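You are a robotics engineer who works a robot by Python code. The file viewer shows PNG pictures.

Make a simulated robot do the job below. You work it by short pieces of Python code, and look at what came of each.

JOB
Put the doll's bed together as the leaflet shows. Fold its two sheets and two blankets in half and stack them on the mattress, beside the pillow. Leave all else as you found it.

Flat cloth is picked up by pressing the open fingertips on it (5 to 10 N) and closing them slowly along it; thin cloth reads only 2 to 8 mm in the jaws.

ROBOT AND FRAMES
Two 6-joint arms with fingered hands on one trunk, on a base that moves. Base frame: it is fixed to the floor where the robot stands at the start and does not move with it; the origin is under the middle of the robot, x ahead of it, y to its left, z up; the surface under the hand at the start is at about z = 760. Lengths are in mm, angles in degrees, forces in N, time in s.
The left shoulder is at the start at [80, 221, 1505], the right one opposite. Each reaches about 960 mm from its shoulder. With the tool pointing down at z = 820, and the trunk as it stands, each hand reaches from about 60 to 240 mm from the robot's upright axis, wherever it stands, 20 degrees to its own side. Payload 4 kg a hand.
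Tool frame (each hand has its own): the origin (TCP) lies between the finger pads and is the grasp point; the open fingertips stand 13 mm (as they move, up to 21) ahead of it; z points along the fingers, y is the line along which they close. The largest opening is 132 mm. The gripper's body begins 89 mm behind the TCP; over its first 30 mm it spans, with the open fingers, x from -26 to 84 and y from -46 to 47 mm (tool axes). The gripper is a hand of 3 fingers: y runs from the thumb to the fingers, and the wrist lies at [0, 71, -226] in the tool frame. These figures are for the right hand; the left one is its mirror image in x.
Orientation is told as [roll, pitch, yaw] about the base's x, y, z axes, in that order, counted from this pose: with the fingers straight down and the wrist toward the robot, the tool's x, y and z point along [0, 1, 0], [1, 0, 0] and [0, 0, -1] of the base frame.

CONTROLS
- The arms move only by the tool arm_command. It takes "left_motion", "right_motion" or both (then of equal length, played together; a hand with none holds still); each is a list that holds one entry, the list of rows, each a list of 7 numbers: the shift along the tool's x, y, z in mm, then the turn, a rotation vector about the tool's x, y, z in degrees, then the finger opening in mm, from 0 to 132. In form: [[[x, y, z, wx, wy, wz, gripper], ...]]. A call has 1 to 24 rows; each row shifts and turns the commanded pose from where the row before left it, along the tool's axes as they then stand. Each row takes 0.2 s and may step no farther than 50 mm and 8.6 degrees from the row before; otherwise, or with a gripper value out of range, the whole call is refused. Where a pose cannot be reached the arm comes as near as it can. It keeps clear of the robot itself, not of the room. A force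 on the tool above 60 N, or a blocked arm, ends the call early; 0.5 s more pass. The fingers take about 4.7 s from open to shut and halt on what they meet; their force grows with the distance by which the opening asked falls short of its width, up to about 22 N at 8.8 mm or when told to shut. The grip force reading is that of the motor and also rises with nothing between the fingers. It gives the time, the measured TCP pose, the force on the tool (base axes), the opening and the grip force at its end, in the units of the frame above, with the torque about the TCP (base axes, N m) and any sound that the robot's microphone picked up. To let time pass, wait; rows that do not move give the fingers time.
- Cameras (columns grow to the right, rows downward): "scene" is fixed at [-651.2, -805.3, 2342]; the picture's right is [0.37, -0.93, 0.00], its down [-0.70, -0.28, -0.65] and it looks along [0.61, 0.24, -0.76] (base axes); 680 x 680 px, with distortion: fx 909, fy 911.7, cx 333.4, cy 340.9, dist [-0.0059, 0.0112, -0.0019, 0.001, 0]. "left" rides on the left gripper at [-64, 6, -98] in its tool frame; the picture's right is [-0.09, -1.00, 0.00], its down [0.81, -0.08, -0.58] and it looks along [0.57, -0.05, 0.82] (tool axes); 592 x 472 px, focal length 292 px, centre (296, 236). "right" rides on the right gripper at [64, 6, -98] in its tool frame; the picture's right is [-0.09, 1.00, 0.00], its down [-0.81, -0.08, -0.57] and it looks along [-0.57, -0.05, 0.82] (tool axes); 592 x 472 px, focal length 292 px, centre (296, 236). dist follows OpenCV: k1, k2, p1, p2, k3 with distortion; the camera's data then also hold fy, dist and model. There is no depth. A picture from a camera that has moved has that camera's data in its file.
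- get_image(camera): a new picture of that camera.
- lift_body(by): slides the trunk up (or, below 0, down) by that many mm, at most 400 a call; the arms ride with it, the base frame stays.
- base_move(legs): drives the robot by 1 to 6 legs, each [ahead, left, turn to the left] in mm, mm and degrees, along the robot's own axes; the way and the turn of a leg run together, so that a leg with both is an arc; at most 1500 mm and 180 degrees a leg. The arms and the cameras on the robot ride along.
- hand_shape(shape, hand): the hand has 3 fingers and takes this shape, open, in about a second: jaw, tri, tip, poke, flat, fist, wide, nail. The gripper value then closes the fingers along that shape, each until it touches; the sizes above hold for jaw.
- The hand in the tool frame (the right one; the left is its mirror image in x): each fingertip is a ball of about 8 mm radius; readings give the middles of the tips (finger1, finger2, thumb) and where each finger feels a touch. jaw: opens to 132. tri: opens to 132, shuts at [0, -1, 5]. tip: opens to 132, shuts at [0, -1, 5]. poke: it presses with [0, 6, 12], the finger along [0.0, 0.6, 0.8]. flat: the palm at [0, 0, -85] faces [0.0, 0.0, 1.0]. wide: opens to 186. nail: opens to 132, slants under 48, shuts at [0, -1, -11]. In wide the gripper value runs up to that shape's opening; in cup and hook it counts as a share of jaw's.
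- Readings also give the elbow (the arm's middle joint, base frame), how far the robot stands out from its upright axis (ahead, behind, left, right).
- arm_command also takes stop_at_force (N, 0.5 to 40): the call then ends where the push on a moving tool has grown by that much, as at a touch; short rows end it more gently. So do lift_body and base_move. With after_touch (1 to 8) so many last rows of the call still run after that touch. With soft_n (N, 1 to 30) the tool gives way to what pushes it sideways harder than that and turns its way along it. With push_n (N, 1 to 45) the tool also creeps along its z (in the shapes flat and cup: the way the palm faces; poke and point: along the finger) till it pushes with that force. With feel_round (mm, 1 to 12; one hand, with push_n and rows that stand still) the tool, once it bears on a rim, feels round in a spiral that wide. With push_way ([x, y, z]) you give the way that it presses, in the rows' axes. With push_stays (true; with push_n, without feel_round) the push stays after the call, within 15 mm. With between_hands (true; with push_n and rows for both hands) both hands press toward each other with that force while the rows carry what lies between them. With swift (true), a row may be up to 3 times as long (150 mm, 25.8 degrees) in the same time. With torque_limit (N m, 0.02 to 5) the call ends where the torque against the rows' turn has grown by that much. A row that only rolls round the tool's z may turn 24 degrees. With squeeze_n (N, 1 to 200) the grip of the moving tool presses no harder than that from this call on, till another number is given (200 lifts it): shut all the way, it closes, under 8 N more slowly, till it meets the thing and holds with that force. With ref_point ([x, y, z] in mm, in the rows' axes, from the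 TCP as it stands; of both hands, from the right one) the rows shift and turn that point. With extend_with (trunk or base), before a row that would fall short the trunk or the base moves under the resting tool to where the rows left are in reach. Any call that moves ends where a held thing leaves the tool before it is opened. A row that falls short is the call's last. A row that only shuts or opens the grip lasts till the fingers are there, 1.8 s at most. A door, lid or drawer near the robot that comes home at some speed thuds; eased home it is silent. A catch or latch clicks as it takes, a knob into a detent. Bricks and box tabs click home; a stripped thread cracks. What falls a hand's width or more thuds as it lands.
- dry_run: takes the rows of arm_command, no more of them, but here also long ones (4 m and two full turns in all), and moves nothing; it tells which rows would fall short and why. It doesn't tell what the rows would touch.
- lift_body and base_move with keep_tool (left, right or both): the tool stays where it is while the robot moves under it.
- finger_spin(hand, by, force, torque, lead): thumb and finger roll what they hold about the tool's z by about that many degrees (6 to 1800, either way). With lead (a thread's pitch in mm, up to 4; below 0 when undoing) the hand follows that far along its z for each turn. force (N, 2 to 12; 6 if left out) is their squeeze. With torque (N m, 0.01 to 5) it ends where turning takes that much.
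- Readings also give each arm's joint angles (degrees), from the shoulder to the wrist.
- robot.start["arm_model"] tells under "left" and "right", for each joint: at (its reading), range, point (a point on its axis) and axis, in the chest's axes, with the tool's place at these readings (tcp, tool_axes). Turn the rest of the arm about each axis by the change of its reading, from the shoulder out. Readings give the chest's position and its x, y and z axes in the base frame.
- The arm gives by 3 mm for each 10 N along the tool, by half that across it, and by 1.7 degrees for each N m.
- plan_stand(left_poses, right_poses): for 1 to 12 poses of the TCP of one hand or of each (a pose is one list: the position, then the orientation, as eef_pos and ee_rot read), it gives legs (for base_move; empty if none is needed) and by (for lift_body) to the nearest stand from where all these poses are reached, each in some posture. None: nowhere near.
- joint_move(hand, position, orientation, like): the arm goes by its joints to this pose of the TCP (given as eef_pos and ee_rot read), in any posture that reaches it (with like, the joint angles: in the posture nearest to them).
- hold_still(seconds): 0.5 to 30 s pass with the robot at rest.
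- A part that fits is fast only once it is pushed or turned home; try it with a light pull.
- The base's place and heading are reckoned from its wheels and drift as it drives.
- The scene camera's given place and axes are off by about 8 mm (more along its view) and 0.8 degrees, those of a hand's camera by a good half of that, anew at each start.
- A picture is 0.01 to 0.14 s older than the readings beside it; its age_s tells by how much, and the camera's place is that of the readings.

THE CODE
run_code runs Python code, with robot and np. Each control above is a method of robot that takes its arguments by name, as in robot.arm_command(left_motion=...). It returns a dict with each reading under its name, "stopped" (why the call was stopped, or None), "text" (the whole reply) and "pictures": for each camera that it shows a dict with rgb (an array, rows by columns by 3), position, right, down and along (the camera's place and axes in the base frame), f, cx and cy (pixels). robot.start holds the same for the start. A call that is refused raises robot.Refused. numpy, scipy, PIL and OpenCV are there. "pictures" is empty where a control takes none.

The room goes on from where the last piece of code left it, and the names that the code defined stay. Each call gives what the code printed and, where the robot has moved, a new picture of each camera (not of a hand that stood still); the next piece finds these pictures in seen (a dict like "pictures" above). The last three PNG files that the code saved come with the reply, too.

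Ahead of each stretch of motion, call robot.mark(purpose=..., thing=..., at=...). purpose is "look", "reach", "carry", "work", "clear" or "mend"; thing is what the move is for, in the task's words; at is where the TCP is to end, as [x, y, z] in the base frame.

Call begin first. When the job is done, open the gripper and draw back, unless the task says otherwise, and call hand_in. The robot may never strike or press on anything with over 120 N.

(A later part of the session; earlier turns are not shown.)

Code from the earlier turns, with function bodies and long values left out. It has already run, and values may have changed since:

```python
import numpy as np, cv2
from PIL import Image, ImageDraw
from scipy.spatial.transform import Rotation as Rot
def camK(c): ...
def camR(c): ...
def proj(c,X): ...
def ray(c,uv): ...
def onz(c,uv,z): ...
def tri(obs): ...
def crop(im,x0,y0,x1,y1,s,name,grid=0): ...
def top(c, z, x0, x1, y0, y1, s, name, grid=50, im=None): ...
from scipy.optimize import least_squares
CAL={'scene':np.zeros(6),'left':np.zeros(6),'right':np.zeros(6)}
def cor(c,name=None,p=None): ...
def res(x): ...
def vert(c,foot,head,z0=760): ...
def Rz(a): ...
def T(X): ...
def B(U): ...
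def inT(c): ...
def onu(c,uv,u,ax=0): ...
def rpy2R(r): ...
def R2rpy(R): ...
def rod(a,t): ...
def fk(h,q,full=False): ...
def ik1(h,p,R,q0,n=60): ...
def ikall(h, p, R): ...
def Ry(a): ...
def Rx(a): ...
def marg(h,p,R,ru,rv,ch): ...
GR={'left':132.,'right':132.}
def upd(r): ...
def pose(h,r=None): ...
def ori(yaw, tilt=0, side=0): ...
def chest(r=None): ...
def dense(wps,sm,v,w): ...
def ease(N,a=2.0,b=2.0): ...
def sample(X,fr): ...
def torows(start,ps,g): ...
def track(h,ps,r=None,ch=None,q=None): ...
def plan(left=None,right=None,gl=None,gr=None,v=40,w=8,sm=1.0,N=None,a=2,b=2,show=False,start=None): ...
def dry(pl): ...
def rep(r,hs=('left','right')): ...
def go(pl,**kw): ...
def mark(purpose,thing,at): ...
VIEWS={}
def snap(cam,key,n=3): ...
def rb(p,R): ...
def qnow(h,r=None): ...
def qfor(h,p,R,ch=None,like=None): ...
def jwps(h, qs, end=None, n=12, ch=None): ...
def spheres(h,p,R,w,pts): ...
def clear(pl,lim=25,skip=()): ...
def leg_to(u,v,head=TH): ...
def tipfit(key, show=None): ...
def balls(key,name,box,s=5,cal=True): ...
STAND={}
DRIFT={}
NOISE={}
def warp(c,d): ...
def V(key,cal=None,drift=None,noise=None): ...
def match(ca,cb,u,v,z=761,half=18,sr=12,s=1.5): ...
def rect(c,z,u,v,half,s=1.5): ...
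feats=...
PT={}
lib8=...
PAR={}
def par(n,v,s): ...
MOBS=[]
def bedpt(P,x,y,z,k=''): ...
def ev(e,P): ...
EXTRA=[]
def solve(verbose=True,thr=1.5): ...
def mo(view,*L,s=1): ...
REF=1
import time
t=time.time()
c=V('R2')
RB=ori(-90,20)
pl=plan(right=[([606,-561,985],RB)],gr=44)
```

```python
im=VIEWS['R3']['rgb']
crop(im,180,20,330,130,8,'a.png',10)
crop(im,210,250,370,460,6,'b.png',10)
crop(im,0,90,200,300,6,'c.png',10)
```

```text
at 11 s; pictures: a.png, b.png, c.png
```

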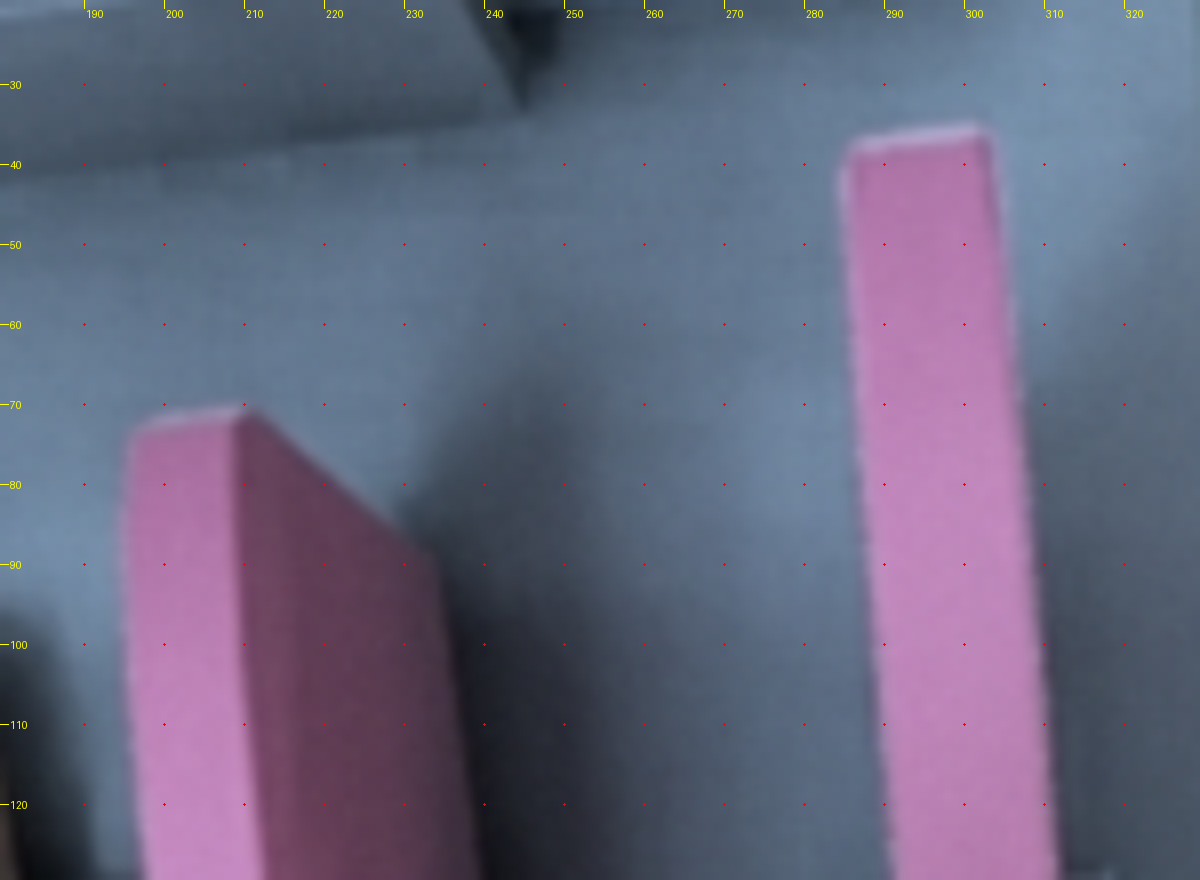

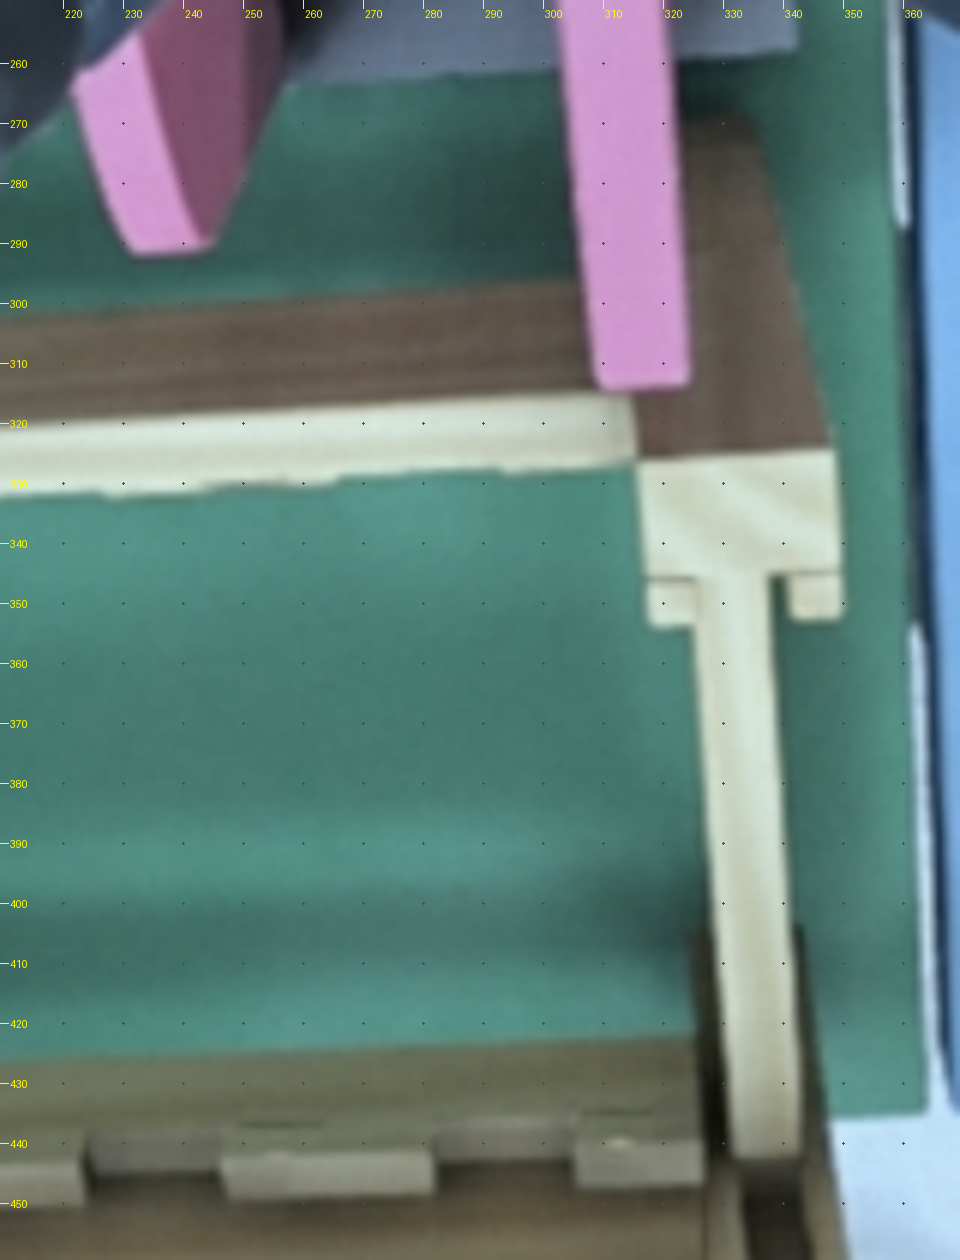

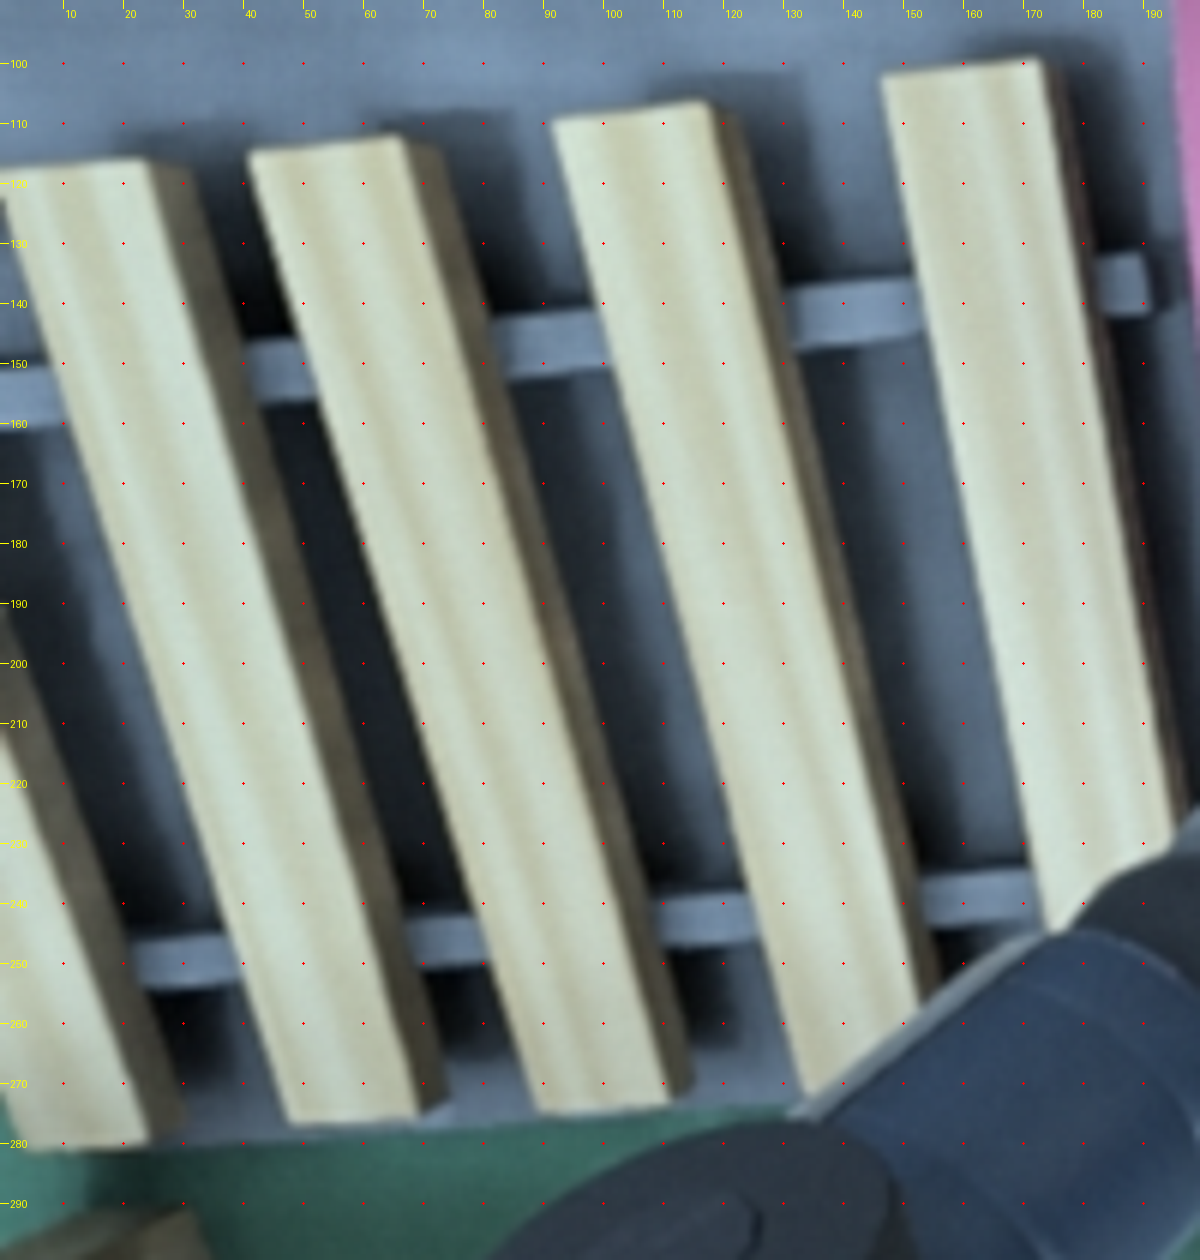

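```python
STAND['R3']=1
for i,v in enumerate([-197,-255,-303,-360,-417]): par('cu%d'%(i+1),608,10); par('cv%d'%(i+1),v,10); par('psi%d'%(i+1),0,2)
par('sl',89.5,4);par('sw',13.5,3);par('zS',28,5);par('st',10,4)
for k,v in (('H',-564),('F',-486)): par('cu'+k,608,10); par('cv'+k,v,10); par('psi'+k,0,1)
par('bw',96.5,4);par('bt',5.5,2);par('zHs',135,20);par('zFs',82,20);par('zB',4,2);par('leanH',0,3);par('leanF',0,3)
for n in [n for n in PT if n[0]=='s']: del PT[n]
def sl_(i,c): return "b(%ssl,%ssw,zS,'%d')"%('-' if c[0]=='n' else '','-' if c[1]=='r' else '',i)
def slo(view,*L): mo(view,*[(sl_(i,c),uv) for i,c,uv in L])
slo('R0',(1,'nl',(215,391)),(1,'nr',(211,408)),(1,'fl',(415,426)),(1,'fr',(400,438)))
slo('S0',(1,'nl',(324,421.3)),(1,'nr',(333,428.3)),(1,'fl',(383.5,375.8)),(1,'fr',(392.5,383.3)),(2,'nl',(343.5,437.5)),(2,'fl',(405.3,392.3)),(2,'fr',(414,399.5)),(3,'fl',(420,405)),(3,'fr',(429.3,412.7)),(4,'fl',(439,420.5)),(4,'fr',(448.8,428.5)),(5,'fl',(460.3,437)),(5,'fr',(470,445)))
slo('R2',(1,'nl',(148.5,159.8)),(1,'nr',(168.3,158)),(2,'nl',(191,154.3)),(2,'nr',(212.3,152.8)),(3,'nl',(230.5,151.7)),(3,'nr',(251.8,149.7)),(4,'nl',(272.5,147)),(4,'nr',(294,145.5)),(5,'nl',(315,142.3)),(5,'nr',(337.5,140.3)))
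slo('L2',(1,'nl',(371.7,228)),(1,'nr',(375,244.3)),(2,'nl',(381.5,260.5)),(2,'nr',(384,274.5)),(3,'nl',(386,286.5)),(3,'nr',(389.5,299.5)),(4,'nl',(392,310.5)),(4,'nr',(395.5,321.7)),(5,'nl',(399,331)),(5,'nr',(401,341.3)))
slo('R3',(1,'nr',(24.5,280)),(2,'fr',(23.7,115.5)),(2,'nl',(47.7,276.8)),(2,'nr',(69.5,276.2)),(3,'fl',(40.5,114.3)),(3,'fr',(66.5,112)),(3,'nl',(89,275)),(3,'nr',(111.3,273.7)),(4,'fl',(91.3,109)),(4,'fr',(117.5,106)),(5,'fl',(146.2,101.7)),(5,'fr',(173.3,99)))
mo('R3',("b(sl,-sw,zS-st,'2')",(31,117.5)),("b(sl,-sw,zS-st,'3')",(72.5,114)),("b(-sl,-sw,zS-st,'2')",(74.3,272.5)),("b(-sl,-sw,zS-st,'3')",(115.3,270.3)))
mo('R3',('b(bo,-a+hp,zF)',(315.7,326.2)),('b(bo,-a-hp,zF)',(348.5,324.5)),('b(bi,-a+hp,zF)',(317.7,354.3)),('b(bi,-a-hp,zF)',(350.2,352.5)),('b(bg,-a-hg,zF)',(340.7,345.2)),('b(bi,-a-hg,zF)',(341.3,352.8)),('b(bo,-a-hp,0)',(335,268.5)),('b(ro,-a+hp,zR)',(314.3,314.7)),
('b(-li,-2*pitch+hn,zT)',(281.7,441)),('b(-li,-2*pitch-hn,zT)',(305,439.7)),('b(-li,-1*pitch+hn,zT)',(223.3,443)),('b(-li,-1*pitch-hn,zT)',(246.2,442)))
par('zN',57,5); mo('R3',('b(-li,-2*pitch+hn,zN)',(282.5,437)),('b(-li,-1*pitch+hn,zN)',(225,438.3)),s=2)
mo('R3',("b(bw,bt+leanH,zHs,'H')",(284.5,37.3)),("b(bw,-bt+leanH,zHs,'H')",(303.5,35)),("b(bw,bt+leanF,zFs,'F')",(196,72.3)),("b(bw,-bt+leanF,zFs,'F')",(211,70)),("b(bw,-bt,zB,'F')",(234,88.7)),s=1.5)
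mo('R3',("b(-bw,bt+leanH,zHs,'H')",(308.7,314.5)),("b(-bw,-bt+leanH,zHs,'H')",(324.6,313.7)),("b(-bw,bt+leanF,zFs,'F')",(231.3,292.3)),("b(-bw,-bt+leanF,zFs,'F')",(244.7,291.3)),s=1.5)
mo('R2',("b(-bw,bt,zB,'H')",(432.5,138.5)),("b(-bw,bt,zB,'F')",(373.5,143.7)),("b(-bw,bt+leanH,zHs,'H')",(488,131.7)),("b(-bw,-bt+leanH,zHs,'H')",(502,130.5)),("b(-bw,bt+leanF,zFs,'F')",(389,143)),("b(-bw,-bt+leanF,zFs,'F')",(400.5,142)),s=2)
mo('S0',("b(bw,-bt+leanH,zHs,'H')",(532,454.5)),("b(bw,-bt+leanF,zFs,'F')",(497.5,445)),("b(bw,-bt,zB,'H')",(521.5,490)),("b(bw,-bt,zB,'F')",(493,467)),s=2)
P=solve()
```

```text
cost 71 n 241
z0 759.9(2.2), cu 372.8(1.0), cv -372.0(1.0), psi 0.1(0.1), a 202.7(0.5), bo 118.9(0.3), bi 91.2(0.3), bg 98.9(0.4), hp 13.7(0.1), hg 6.6(0.2), zH 169.0(0.6), zF 123.8(0.6), ri 92.1(0.7), ro 104.1(0.5), zR 78.7(0.7), li 79.2(0.3), zT 63.3(0.6), pitch 74.1(0.2), hn 14.9(0.2), zC 58.4(1.0), hc 6.8(0.8), cu1 607.1(0.8), cv1 -197.3(1.0), psi1 0.1(0.3), cu2 608.5(0.8), cv2 -258.0(0.9), psi2 -1.7(0.2), cu3 607.3(0.8), cv3 -307.0(0.9), psi3 0.2(0.2), cu4 607.6(0.9), cv4 -362.2(0.9), psi4 0.2(0.3), cu5 608.9(0.9), cv5 -418.9(0.9), psi5 -0.9(0.3), sl 89.7(0.3), sw 13.8(0.1), zS 28.8(0.4), st 8.5(0.6), cuH 607.7(1.0), cvH -563.2(1.5), psiH 0.2(0.2), cuF 607.7(1.0), cvF -486.9(1.2), psiF 0.2(0.3), bw 97.9(0.5), bt 6.1(0.3), zHs 133.6(1.1), zFs 83.9(1.4), zB 6.3(1.6), leanH 1.2(1.2), leanF 0.5(1.0), zN 57.3(1.4)
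scene [3.62, -0.21, -2.13, 0.23, 0.23, -1.06] [3.67, 3.09, 4.11, 0.09, 0.11, 0.11]
right [-1.42, -0.07, -4.43, -0.45, -0.24, -0.16] [0.9, 1.24, 1.9, 0.11, 0.1, 0.13]
left [5.07, 0.14, 2.29, 0.29, 0.43, 0.07] [1.19, 1.45, 2.01, 0.12, 0.14, 0.14]
drift {0: [-0.88, -3.09, 0.07], 1: [0.0, 0.0, 0.0]}
outliers [('L2', 'b(-bo,-a-hp,zF)', [1.8, 0.4])]
at 11 s; pictures: none, as the robot has not moved
```

```python
RB=Rz(0.2)@ori(-90,20)
pl=plan(right=[([606,-562.7,897],RB)],gr=26,v=25); clear(pl,15)
mark('reach','headboard',[606,-562.7,897])
r=go(pl)
def grip(h,g,n=1,**kw):
    hs=[h] if isinstance(h,str) else h
    r=upd(robot.arm_command(**{x+'_motion':[[[0,0,0,0,0,0,g]]*n] for x in hs},**kw))
    for x in hs: GR[x]=g
    rep(r,hs); print([r[x+'_fingertips'] for x in hs]); return r
if not r['stopped']:
    r=grip('right',0); print(r['text']); snap('right','R4')
```

```text
right N 6 step 22.1 0.1 ikerr 0.1 margins [ 87.  69.  44. 119.  15.  98.] dq 4.0 qend [ 20.   3.  89.  44. -90.  64.]
right clearance {'hboard': (0, 'finger', 4)}
arm to arm (328, 'forearm', 'forearm', 3)
right T [ 605.3 -562.6  897. ] rpy [ 19.9   0.  -89.7] F [ 0.6  1.4 -0.5] M [-203.   62.  -60.] w 24.7 gf 0.1 q [20.1, 2.4, 0.0, 90.2, 44.0, -90.7, 63.6]
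t 12.5 stopped: None chest z 1505.1 {"right joints allow a turn about the tool's z of": [90.0, -250.0]}
right T [ 606.1 -563.   896.1] rpy [ 19.9   0.  -89.7] F [-0.5  0.6 -0.4] M [-205.  -82.  -60.] w 7.5 gf 22.0 q [20.1, 2.6, 0.0, 89.9, 43.9, -90.5, 63.5]
t 14.5 stopped: None chest z 1505.1 {'left_mean force': [0.2, -0.08, 0.23], 'right_mean force': [0.45, 0.99, -0.2], 'right_touch': [[11.8, 6.2, 5.0], [-11.8, 6.3, 5.0], [0.0, -5.3, 2.6]], "right joints allow a turn about the tool's z of": [90.0, -250.0]}
[[[11.8, 11.6, 5.1], [-12.3, 11.1, 4.5], [0.3, -11.7, 3.0]]]
time_s: 14.5
left_eef_pos: [420.5, -208.7, 1000.4]
left_ee_rot: [0.2, -0.2, 130.4]
left_wrist_force: [0.5, 0.1, 0.4]
left_mean force: [0.2, -0.08, 0.23]
left_ft_torque: [-0.02, 0.09, -0.01]
left_width: 131.8
left_grip_force: 0.2
left_shape: jaw
left_fingertips: [[-11.2, 73.4, 5.1], [12.0, 74.3, 4.7], [-0.3, -74.1, 4.5]]
left_joint angles: [15.6, -16.9, 0.0, 128.6, 25.3, -80.4, 142.1]
left_elbow: [46.0, -102.9, 1135.0]
right_eef_pos: [320.1, -762.8, 896.1]
right_ee_rot: [19.9, 0.0, -114.1]
right_wrist_force: [-0.2, 0.8, -0.4]
right_mean force: [0.45, 0.99, -0.2]
right_ft_torque: [-0.22, 0.01, -0.06]
right_width: 7.5
right_grip_force: 22.0
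right_shape: jaw
right_fingertips: [[11.8, 11.6, 5.1], [-12.3, 11.1, 4.5], [0.3, -11.7, 3.0]]
right_touch: [[11.8, 6.2, 5.0], [-11.8, 6.3, 5.0], [0.0, -5.3, 2.6]]
right_joint angles: [20.1, 2.6, 0.0, 89.9, 43.9, -90.5, 63.5]
right_elbow: [-25.0, -554.0, 1132.0]
right joints allow a turn about the tool's z of: [90.0, -250.0]
trunk travel left (down, up): [-758.0, 82.0]
robot x, y, heading: [-44.5, -280.3, -24.3]
stands out: [570.0, 290.0, 350.0, 420.0]
chest position: [-44.0, -283.5, 1505.1]
chest axes: [[0.9108, -0.4129, -0.0016], [0.4129, 0.9108, 0.0003], [0.0013, -0.001, 1.0]]
at 15 s; pictures: scene, right
```

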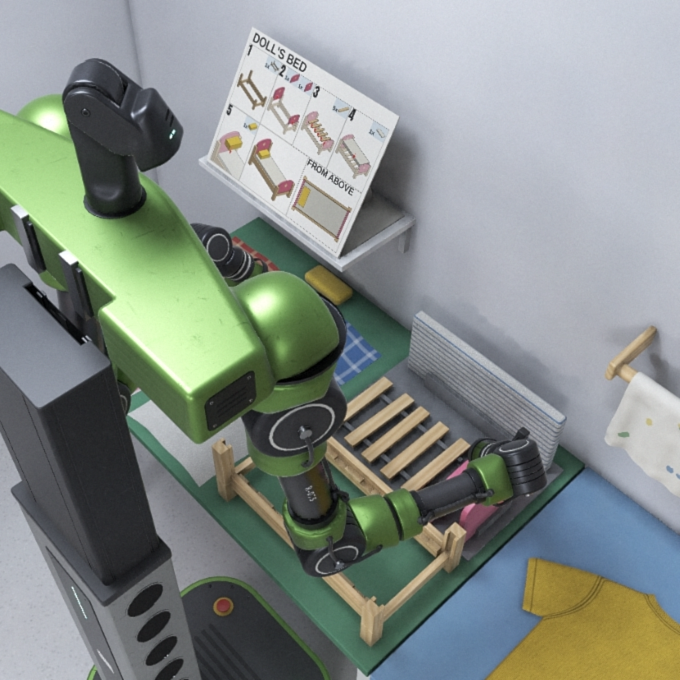

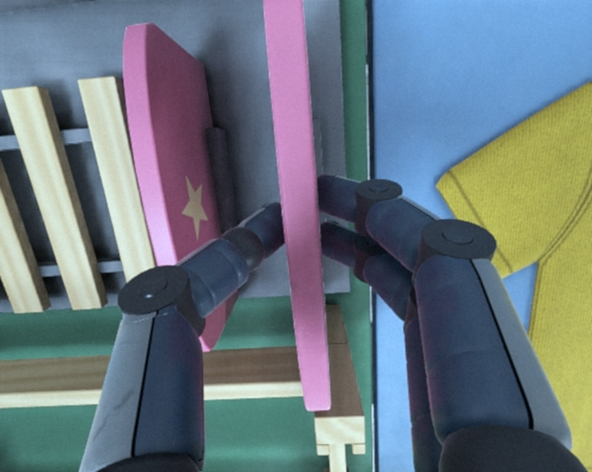

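```python
GP_H=pose('right'); STAND['R4']=1
RB=Rz(0.1)@ori(-90,20)
pl=plan(right=[([606,-563,1045],None),([400,-215,1088],RB),([371,-168.9,1072],RB)],v=42,sm=.7); clear(pl,40,skip=('hboard',))
print(np.array([p for p,R in pl['right']['ps']]))
d=robot.dry_run(right_motion=[pl['right']['rows']]); print(d['text'])
if 'every row' in d['text']:
    mark('carry','headboard',[371,-168.9,1072]); r=go(pl); snap('right','R5'); snap('left','L5'); STAND.update(R5=1,L5=1)
    crop(VIEWS['L5']['rgb'],60,250,460,472,3.3,'a.png',20)
```

```text
right N 17 step 40.8 0.0 ikerr 0.2 margins [ 46.  52.  10. 118.   9.  27.] dq 9.0 qend [-61.  -8. 131.   5. -79. 145.]
right clearance {}
arm to arm (50, 'forearm', 'palm', 16)
[[ 606.1 -563.   906.3]
 [ 606.1 -563.   936.9]
 [ 606.  -562.9  977.6]
 [ 604.5 -560.4 1015.9]
 [ 595.7 -545.6 1041.2]
 [ 577.9 -515.5 1050.5]
 [ 557.4 -480.8 1055.2]
 [ 536.7 -445.9 1059.5]
 [ 516.  -411.  1063.8]
 [ 495.3 -376.  1068.1]
 [ 474.6 -341.1 1072.4]
 [ 454.  -306.2 1076.7]
 [ 433.3 -271.2 1081. ]
 [ 412.6 -236.4 1084.1]
 [ 391.8 -202.3 1081.4]
 [ 376.2 -177.2 1074.6]
 [ 371.  -168.9 1072. ]]
every row is in reach
right fingertips at the last pose, as now bent (base frame): [[274.0, -322.0, 1072.0], [253.0, -312.0, 1064.0], [272.0, -296.0, 1070.0]]
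right T [ 368.7 -169.1 1072.6] rpy [ 19.9   0.  -89.6] F [-0.1  1.2 -2.5] M [-185.  -29.  -70.] w 7.5 gf 22.2 q [-61.9, -8.3, 0.0, 131.6, 4.5, -79.6, 145.2]
t 19.3 stopped: None chest z 1505.1 {'right_touch': [[11.7, 5.6, 5.2], [-11.9, 6.1, 5.8], [0.1, -6.0, 3.8]], "right joints allow a turn about the tool's z of": [20.0, -50.0]}
at 19 s; pictures: scene, right, a.png
```

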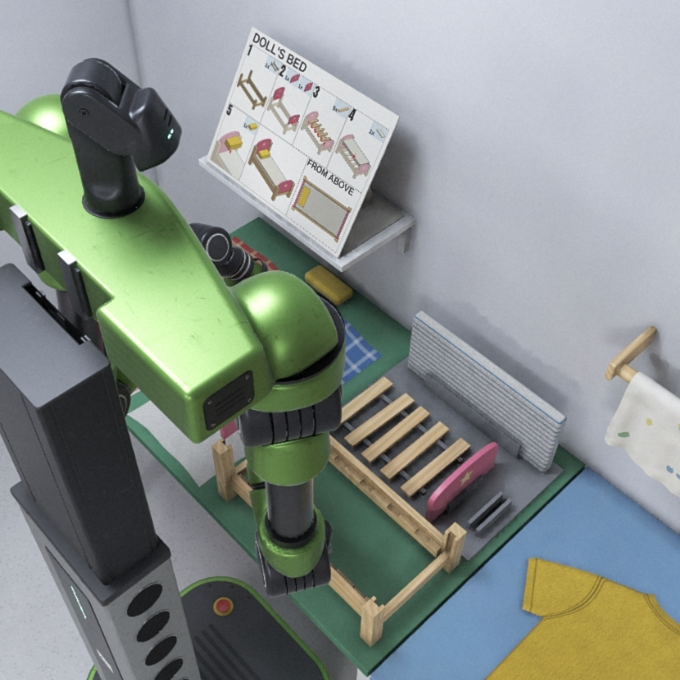

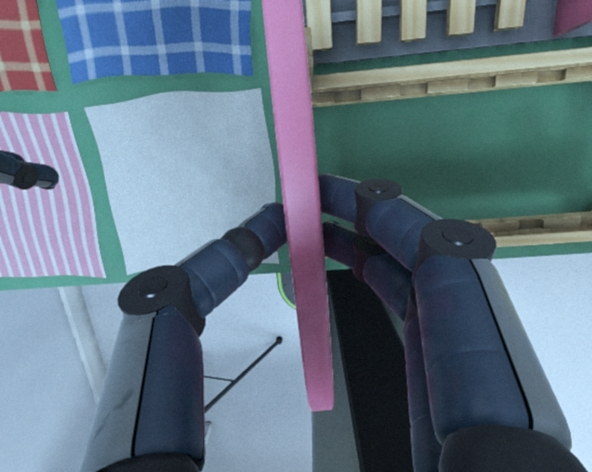

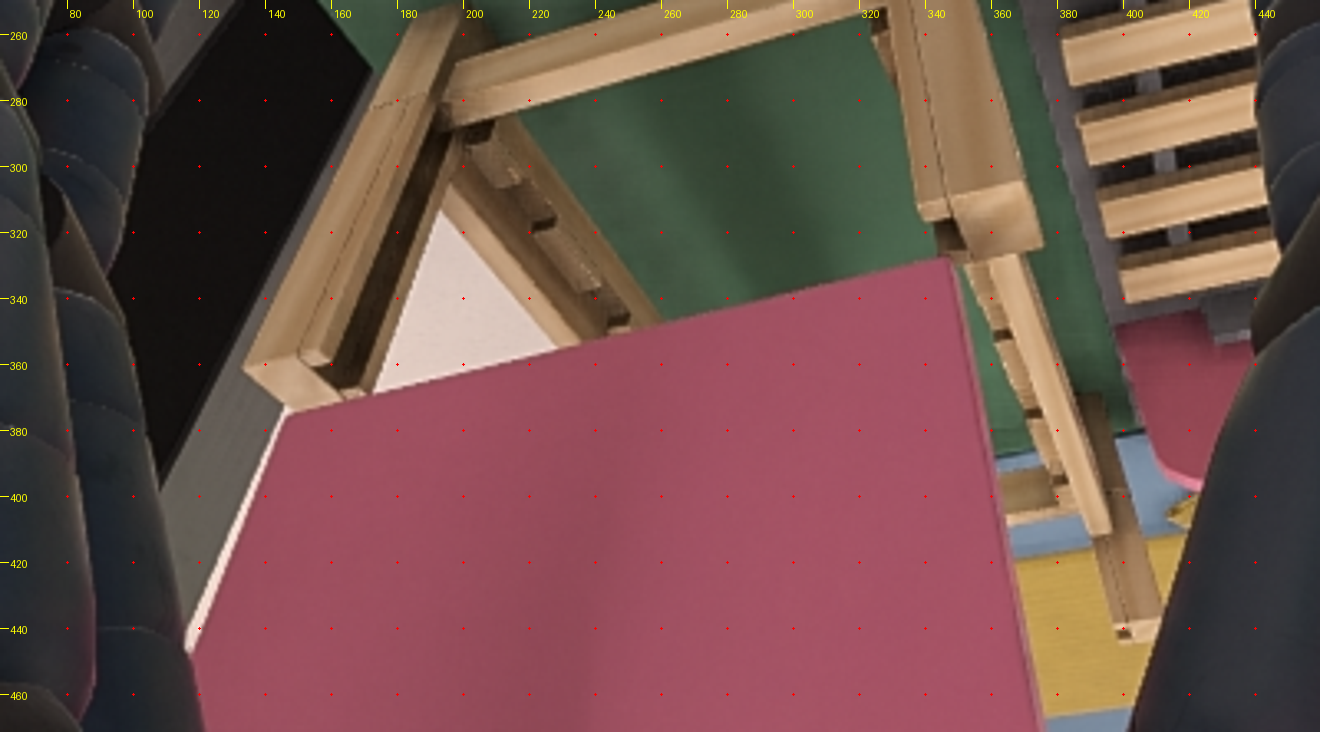

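```python
a=crop(VIEWS['L5']['rgb'],115,335,195,415,9,None,10); b=crop(VIEWS['L5']['rgb'],315,285,395,365,9,None,10)
I=Image.new('RGB',(1440,720)); I.paste(a,(0,0)); I.paste(b,(720,0)); I.save('a.png')
crop(VIEWS['R5']['rgb'],240,0,592,130,4,'b.png',10)
a=crop(VIEWS['R5']['rgb'],260,220,380,430,5,None,10); b=crop(VIEWS['R4']['rgb'],260,220,380,470,5,None,10)
I=Image.new('RGB',(1200,1250)); I.paste(a,(0,0)); I.paste(b,(600,0)); I.save('c.png')
print(VIEWS['L5']['position'],VIEWS['L2']['position'])
```

```text
[ 491.3   44.1 1097.9] [ 491.6   42.  1098.6]
at 19 s; pictures: a.png, b.png, c.png
```

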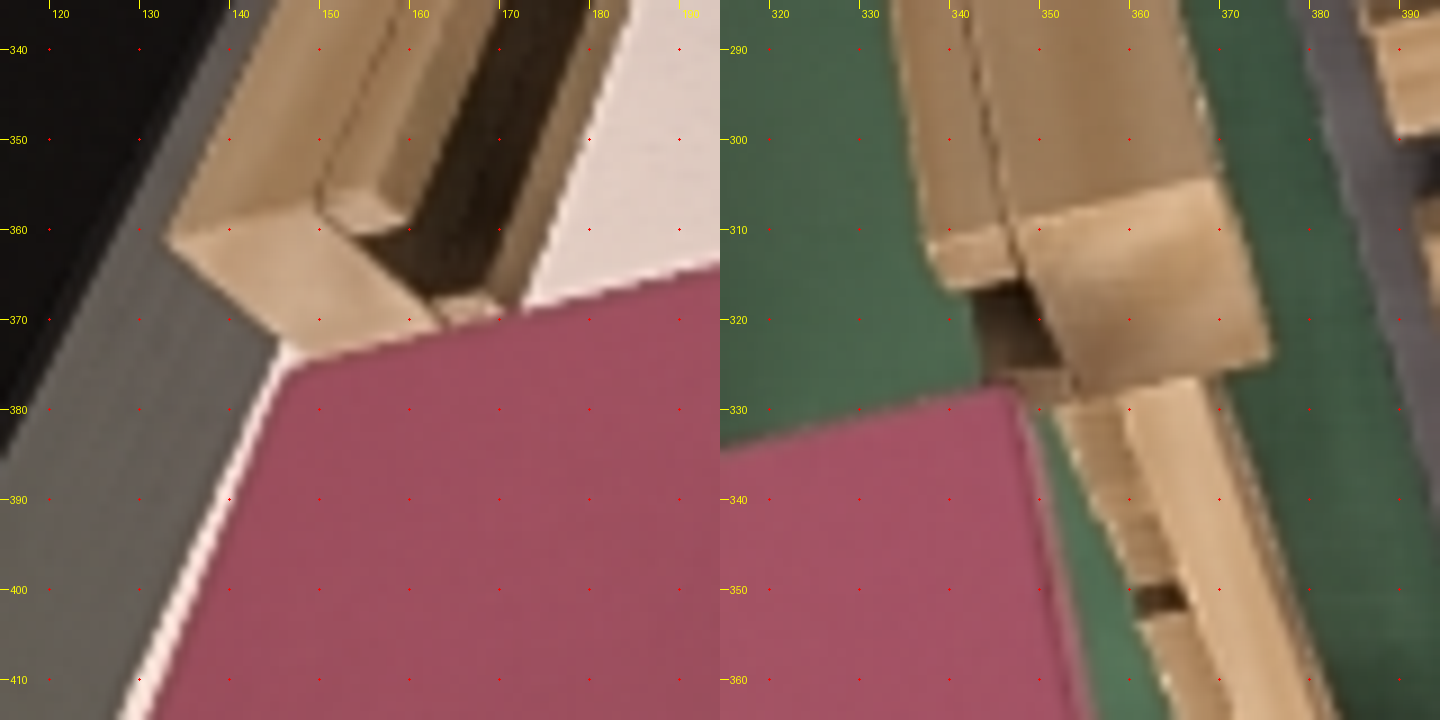

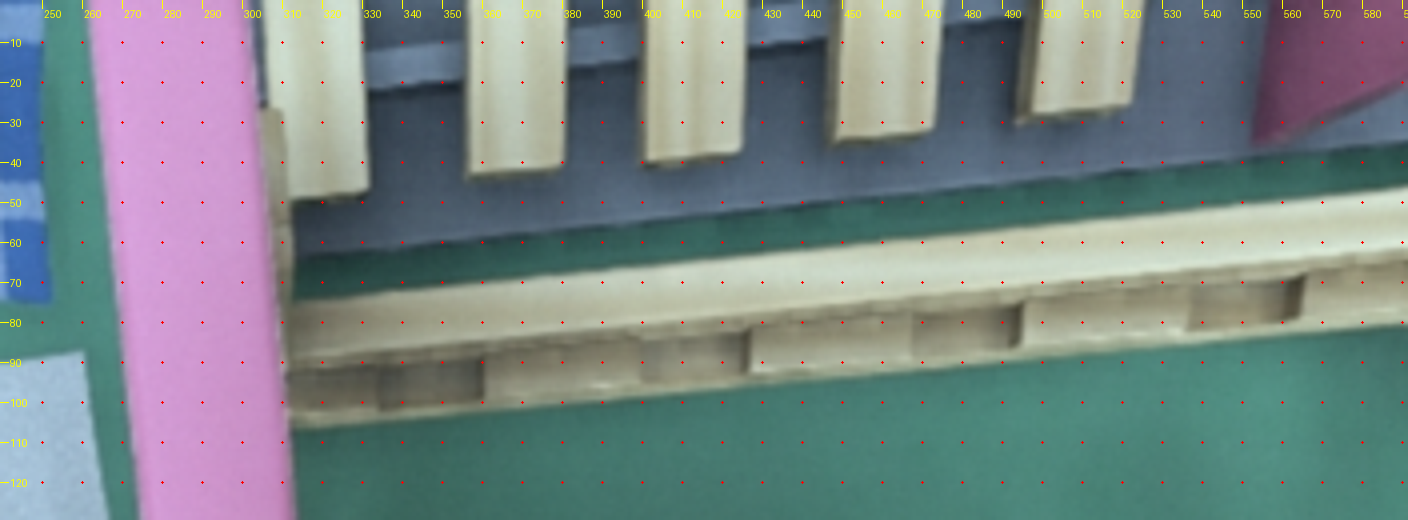

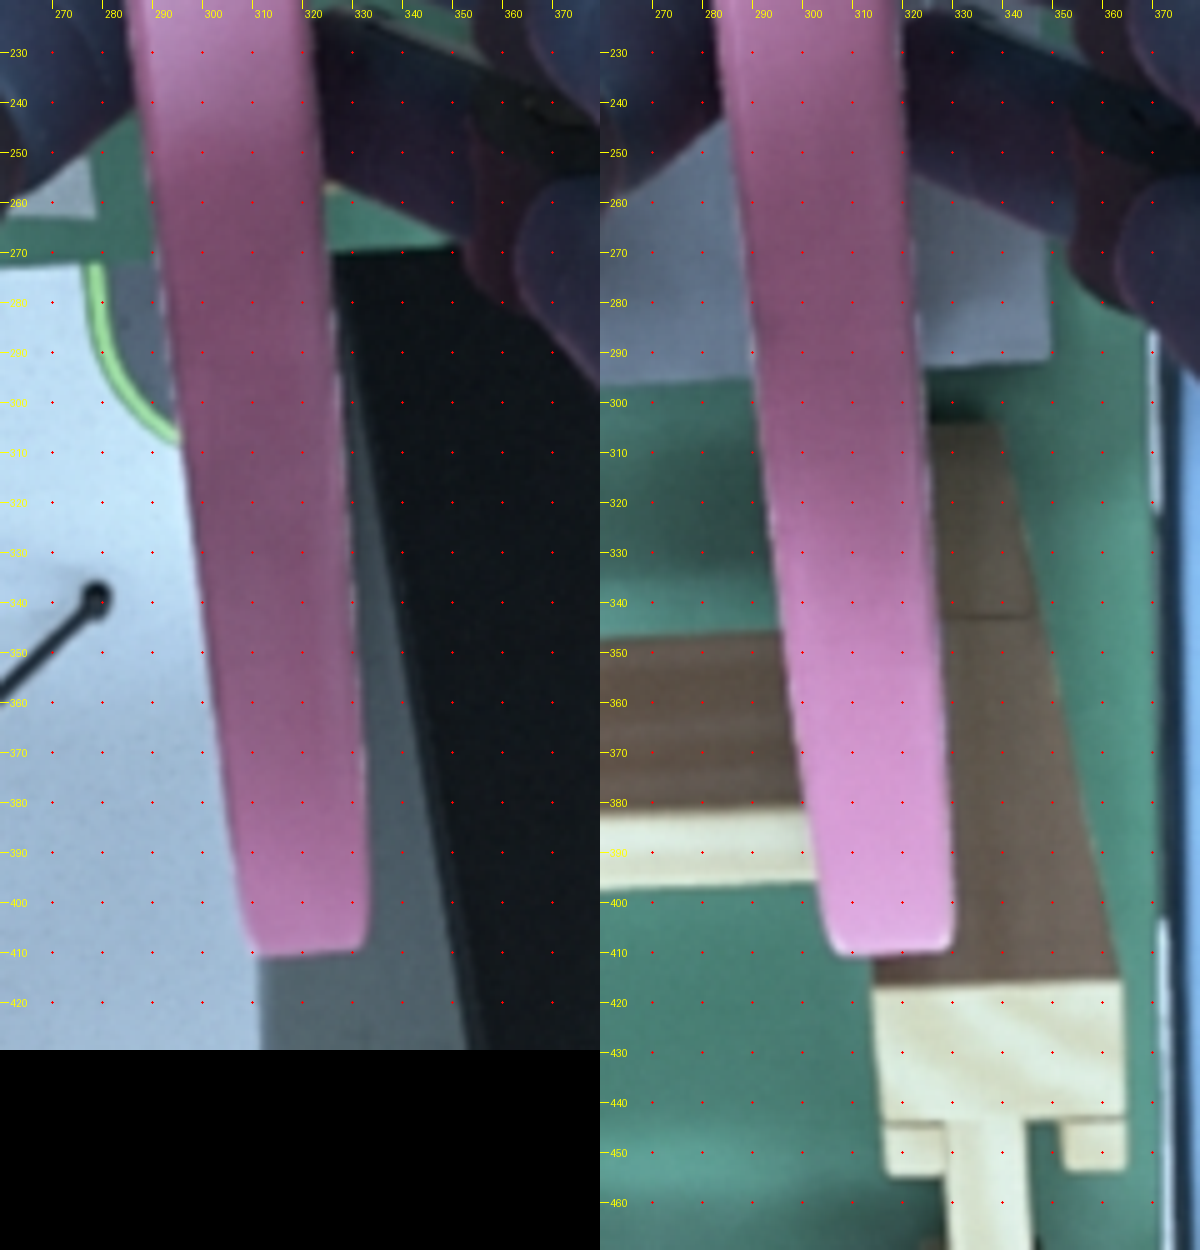

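```python
slo('R5',(1,'nr',(331.5,47.3)),(2,'nl',(356.5,43)),(2,'nr',(381,41)),(3,'nl',(401,39.5)),(3,'nr',(425,37.3)),(4,'nl',(448.5,34)),(4,'nr',(473,32)),(5,'nl',(498,28)),(5,'nr',(522.5,25.5)))
for i,(l,r_) in enumerate([((333.7,102),(360.5,99)),((400,95),(427.3,92.3)),((467,88.7),(495,86)),((536.5,82),(565,79))]):
    mo('R5',('b(li,%d*pitch+hn,zT)'%(2-i),l),('b(li,%d*pitch-hn,zT)'%(2-i),r_),s=1.5)
mo('R5',('b(bo,a-hp,zH)',(309,26.3)))
mo('R4',('b(bo,-a+hp,zF)',(313.7,417)),('b(bo,-a-hp,zF)',(364,415.5)),('b(bi,-a+hp,zF)',(316.7,455)),('b(bi,-a-hp,zF)',(365,453.7)),('b(bg,-a-hg,zF)',(351.5,443.3)),('b(bi,-a-hg,zF)',(352,453.8)))
mo('R4',("b(-bw,bt+leanH,zHs,'H')",(305.3,410.7)),("b(-bw,-bt+leanH,zHs,'H')",(330.7,409.5)),s=1.5)
mo('L5',('b(-bo,a+hp,zH)',(132.5,361)),('b(-bi,a+hg,zH)',(160,359)),('b(-bg,a+hg,zH)',(154,360.7)),('b(-bi,a-hg,zH)',(168,367)),('b(-bg,a-hg,zH)',(162,367.7)),('b(-bi,a+hp,zH)',(156,355)),
('b(bo,a+hp,zH)',(369.7,304)),('b(bo,a-hp,zH)',(375.8,324.3)),('b(bi,a+hp,zH)',(337.3,311.3)),('b(bi,a+hg,zH)',(339.3,317.3)),('b(bg,a+hg,zH)',(348.5,315.3)),('b(bg,a-hg,zH)',(352.5,324.7)))
mo('L5',('b(bo,a+hp,0)',(343.2,206)),('b(-bi,a+hp,0)',(201.4,250)),s=2)
for n,v,s in [('cuG',370.4,5),('cvG',-169.5,5),('psiG',.4,1),('zG',182,10),('leanG',0,4),('rollG',0,1)]: par(n,v,s)
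mo('L5',("b(-bw,bt,zG-rollG,'G')",(146.3,375.2)),("b(bw,bt,zG+rollG,'G')",(346.5,327.3)))
mo('R5',("b(-bw-1.3*rollG,bt+leanG,zG+zHs-zB-rollG,'G')",(308.3,410.8)),("b(-bw-1.3*rollG,-bt+leanG,zG+zHs-zB-rollG,'G')",(333.5,409.5)))
dzp=pose('right')[0][2]-GP_H[0][2]
EXTRA.append(lambda P,cal,dr,nz:[(P['zG']-P['zB']-dzp)/.8,(P['bt']-5.7)/.2])
P=solve()
c=V('L5'); 
for e in ("b(-bw-1.3*rollG*t,bt+leanG*t,zG+(zHs-zB)*t-rollG,'G')","b(bw-1.3*rollG*t,-bt+leanG*t,zG+(zHs-zB)*t+rollG,'G')"):
    print([proj(c,ev(e,dict(P,t=t)))[0].round(1).tolist() for t in (0,.1,.2,.3,.4,.5,.6)])
print('groove centre',ev('b(0,a,zH)',P),'board bottom centre',ev("b(0,0,zG,'G')",P))
```

```text
cost 87 n 285
z0 759.5(2.1), cu 372.6(0.8), cv -372.2(0.9), psi 0.2(0.1), a 202.9(0.3), bo 119.0(0.3), bi 91.3(0.2), bg 99.0(0.3), hp 13.8(0.1), hg 6.6(0.2), zH 169.1(0.5), zF 123.8(0.6), ri 92.2(0.6), ro 104.2(0.4), zR 78.8(0.7), li 79.4(0.3), zT 63.4(0.6), pitch 74.2(0.2), hn 14.9(0.2), zC 58.4(1.0), hc 6.8(0.8), cu1 606.9(0.8), cv1 -197.3(0.9), psi1 0.1(0.2), cu2 608.4(0.8), cv2 -258.1(0.8), psi2 -1.7(0.2), cu3 607.2(0.8), cv3 -307.2(0.8), psi3 0.2(0.2), cu4 607.5(0.8), cv4 -362.3(0.8), psi4 0.1(0.2), cu5 608.7(0.8), cv5 -419.2(0.8), psi5 -0.8(0.2), sl 89.8(0.2), sw 13.8(0.1), zS 28.8(0.4), st 8.5(0.6), cuH 607.3(0.9), cvH -563.6(1.4), psiH 0.4(0.2), cuF 607.6(0.9), cvF -487.2(1.2), psiF 0.2(0.3), bw 97.9(0.4), bt 6.1(0.2), zHs 135.1(0.8), zFs 83.9(1.3), zB 6.2(1.1), leanH 1.0(1.2), leanF 0.5(1.0), zN 57.3(1.4), cuG 369.7(1.1), cvG -167.7(1.7), psiG 0.7(0.6), zG 183.0(1.2), leanG -3.3(1.4), rollG -0.6(0.7)
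scene [3.66, -0.22, -3.92, 0.23, 0.22, -1.07] [3.34, 3.01, 3.34, 0.08, 0.1, 0.09]
right [-1.01, -0.21, -4.22, -0.45, -0.28, -0.15] [0.83, 1.16, 1.89, 0.1, 0.09, 0.11]
left [4.77, -0.1, 2.22, 0.32, 0.44, 0.09] [1.02, 1.4, 1.92, 0.11, 0.12, 0.12]
drift {0: [-1.16, -2.85, 0.09], 1: [0.0, 0.0, 0.0]}
outliers [('L2', 'b(-bo,-a-hp,zF)', [1.8, 0.3]), ('R2', "b(-bw,bt+leanH,zHs,'H')", [1.7, 0.9]), ('R2', "b(-bw,-bt+leanH,zHs,'H')", [1.8, 0.6]), ('R4', "b(-bw,-bt+leanH,zHs,'H')", [-1.9, -0.5])]
[[146.5, 375.2], [140.9, 388.9], [134.9, 403.7], [128.4, 419.8], [121.3, 437.3], [113.6, 456.4], [105.1, 477.3]]
[[349.9, 336.1], [352.6, 349.9], [355.5, 364.9], [358.7, 381.5], [362.2, 399.7], [366.1, 419.8], [370.4, 442.2]]
groove centre [ 372.  -169.3  928.6] board bottom centre [ 369.7 -167.7  942.6]
at 19 s; pictures: none, as the robot has not moved
```

```python
def rel(h,d,rot=(0,0,0),n=2,g=None,**kw):
    p,R=pose(h); Rn=Rot.from_rotvec(np.radians(rot)).as_matrix()@R
    pl=plan(**{h:[(p+np.array(d,float),Rn)],'gl' if h=='left' else 'gr':g},N=n,a=0,b=0 if n<3 else 1.5); return go(pl,**kw)
mark('carry','headboard',[371,-170,945])
r=rel('right',(2.3,-1.2,-10.5),(0,0,-0.3),n=3,stop_at_force=4)
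snap('left','L6'); snap('right','R6'); STAND.update(L6=1,R6=1)
def pair(key,b1,b2,name,s=9):
    a=crop(VIEWS[key]['rgb'],*b1,s,None,10); b=crop(VIEWS[key]['rgb'],*b2,s,None,10)
    I=Image.new('RGB',(a.width+b.width,max(a.height,b.height))); I.paste(a,(0,0)); I.paste(b,(a.width,0)); I.save(name)
pair('L6',(125,340,185,400),(325,295,385,355),'a.png',12)
```

```text
right N 3 step 4.6 0.1 ikerr 0.1 margins [ 46.  57.  16. 159.  36.  27.] dq 1.0 qend [-61.  -9. 130.   5. -78. 144.]
right T [ 371.3 -170.6 1062.4] rpy [ 19.9   0.  -89.7] F [ 0.   1.2 -2.7] M [-188.    3.  -60.] w 7.5 gf 21.9 q [-61.3, -9.0, 0.0, 130.5, 4.9, -77.7, 144.6]
t 20.3 stopped: None chest z 1505.1 {'right_touch': [[11.9, 6.1, 5.1], [-11.5, 6.9, 5.2], [-0.2, -6.6, 4.1]], "right joints allow a turn about the tool's z of": [20.0, -60.0]}
at 20 s; pictures: scene, right, a.png
```

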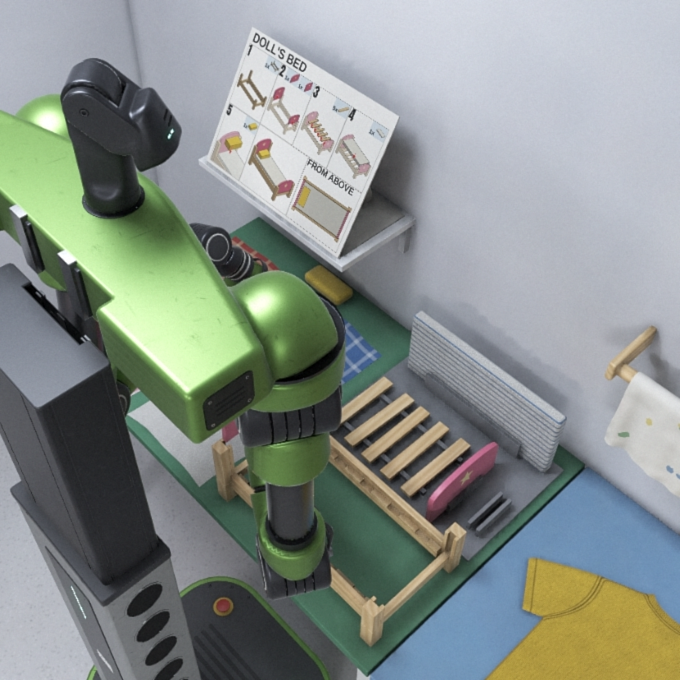

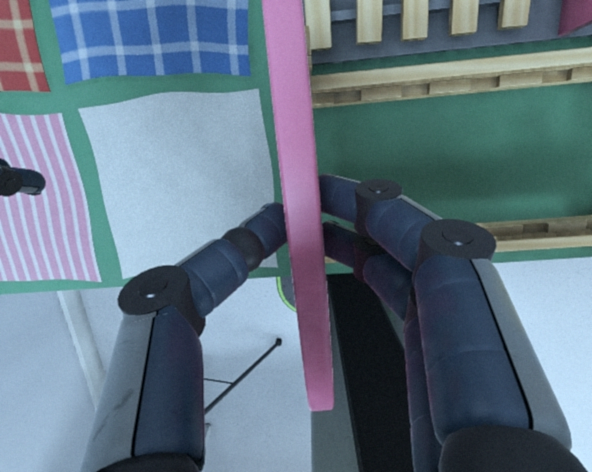

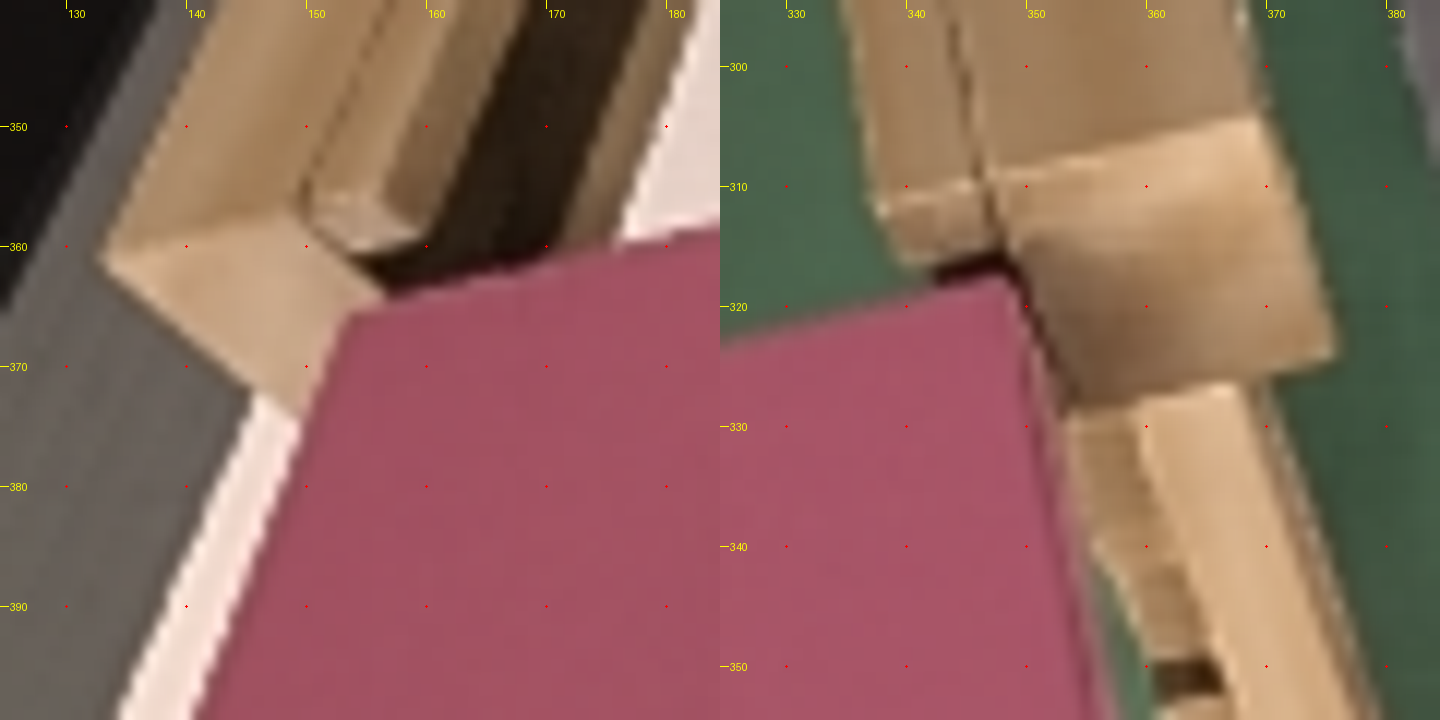

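```python
c=V('L5')
g=onz(c,[(154,360.7),(348.5,315.3)],928.6); print('groove',g)
for z in (930.6,932.4,934):
    b_=onz(c,[(153.3,365.8),(348,317.7)],z); print(z,b_-g, 'width',np.linalg.norm(b_[1]-b_[0]))
```

```text
groove [[ 273.3 -162.9  928.6]
 [ 470.9 -162.7  928.6]]
930.6 [[-3.3 -4.8  2. ]
 [-0.9 -0.4  2. ]] width 200.14453966878906
932.4 [[-0.8 -2.5  3.8]
 [-0.6  1.8  3.8]] width 197.96557612169616
934 [[ 1.4 -0.5  5.4]
 [-0.3  3.8  5.4]] width 196.02871963539127
at 20 s; pictures: none, as the robot has not moved
```

```python
def pinkedges(key,rows):
    im=VIEWS[key]['rgb']; f=im[...,0]-im[...,1]; out=[]
    for y in rows:
        l=f[y-1:y+2].mean(0); xs=np.arange(250,345); s=l[xs]; th=(s.max()+np.median(np.r_[s[:5],s[-5:]]))/2
        i=np.where(s>th)[0]; a,b=i[0],i[-1]
        out.append((xs[a]-(s[a]-th)/(s[a]-s[a-1]),xs[b]+(s[b]-th)/(s[b]-s[b+1]),y))
    return np.array(out)
for key,zs in (('R3',894.6),('R4',894.6),('R6',1061)):
    c=V(key); E=pinkedges(key,[5,50,100,150,300,350,400] if key!='R3' else [45,100,150,200,250,305]); cu=607.3 if key!='R6' else 372.3
    L=[]
    for a,b,y in E:
        z=zs+20
        for it in range(6):
            X=onz(c,[((a+b)/2,y)],z)[0]; z=zs+27*(1-((X[0]-cu)/98)**2)
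        w=np.linalg.norm(np.diff(onz(c,[(a,y),(b,y)],z),axis=0)); L.append([*X,w])
    L=np.array(L); print(key,c['position'],'yaw',np.degrees(np.arctan(np.polyfit(L[:,0],L[:,1],1)[0])).round(2)); print(L.round(1).tolist())
print(proj(V('R6'),ev('b(bo,a-hp,zH)',P)), proj(V('R6'),ev('b(li,2*pitch-hn,zT)',P)))
crop(VIEWS['R6']['rgb'],280,0,400,120,8,'a.png',10)
```

```text
R3 [ 634.2 -565.1 1103.3] yaw -1.9
[[699.2, -562.2, 897.9, 12.2], [665.5, -562.5, 912.1, 12.7], [636.5, -562.8, 919.2, 12.5], [606.4, -562.8, 921.6, 12.2], [573.7, -545.5, 918.4, 47.3], [522.1, -562.9, 901.2, 12.4]]
R4 [ 634.6 -567.3 1013.9] yaw 0.42
[[679.5, -562.9, 907.0, 12.3], [665.5, -563.1, 912.1, 12.2], [650.7, -563.2, 916.3, 11.9], [635.9, -563.5, 919.3, 11.7], [584.6, -563.8, 920.2, 11.8], [560.3, -563.8, 915.4, 11.8], [521.9, -564.2, 901.2, 12.8]]
R6 [ 399.6 -175.2 1180.3] yaw 1.14
[[444.5, -170.5, 1073.4, 12.5], [430.5, -171.1, 1078.5, 12.5], [415.6, -171.5, 1082.7, 12.0], [400.8, -171.8, 1085.7, 11.8], [349.4, -173.1, 1086.5, 11.8], [325.0, -173.4, 1081.7, 11.5], [286.4, -173.6, 1067.4, 12.4]]
[[309.   24.6]] [[361. 100.]]
at 20 s; pictures: a.png
```

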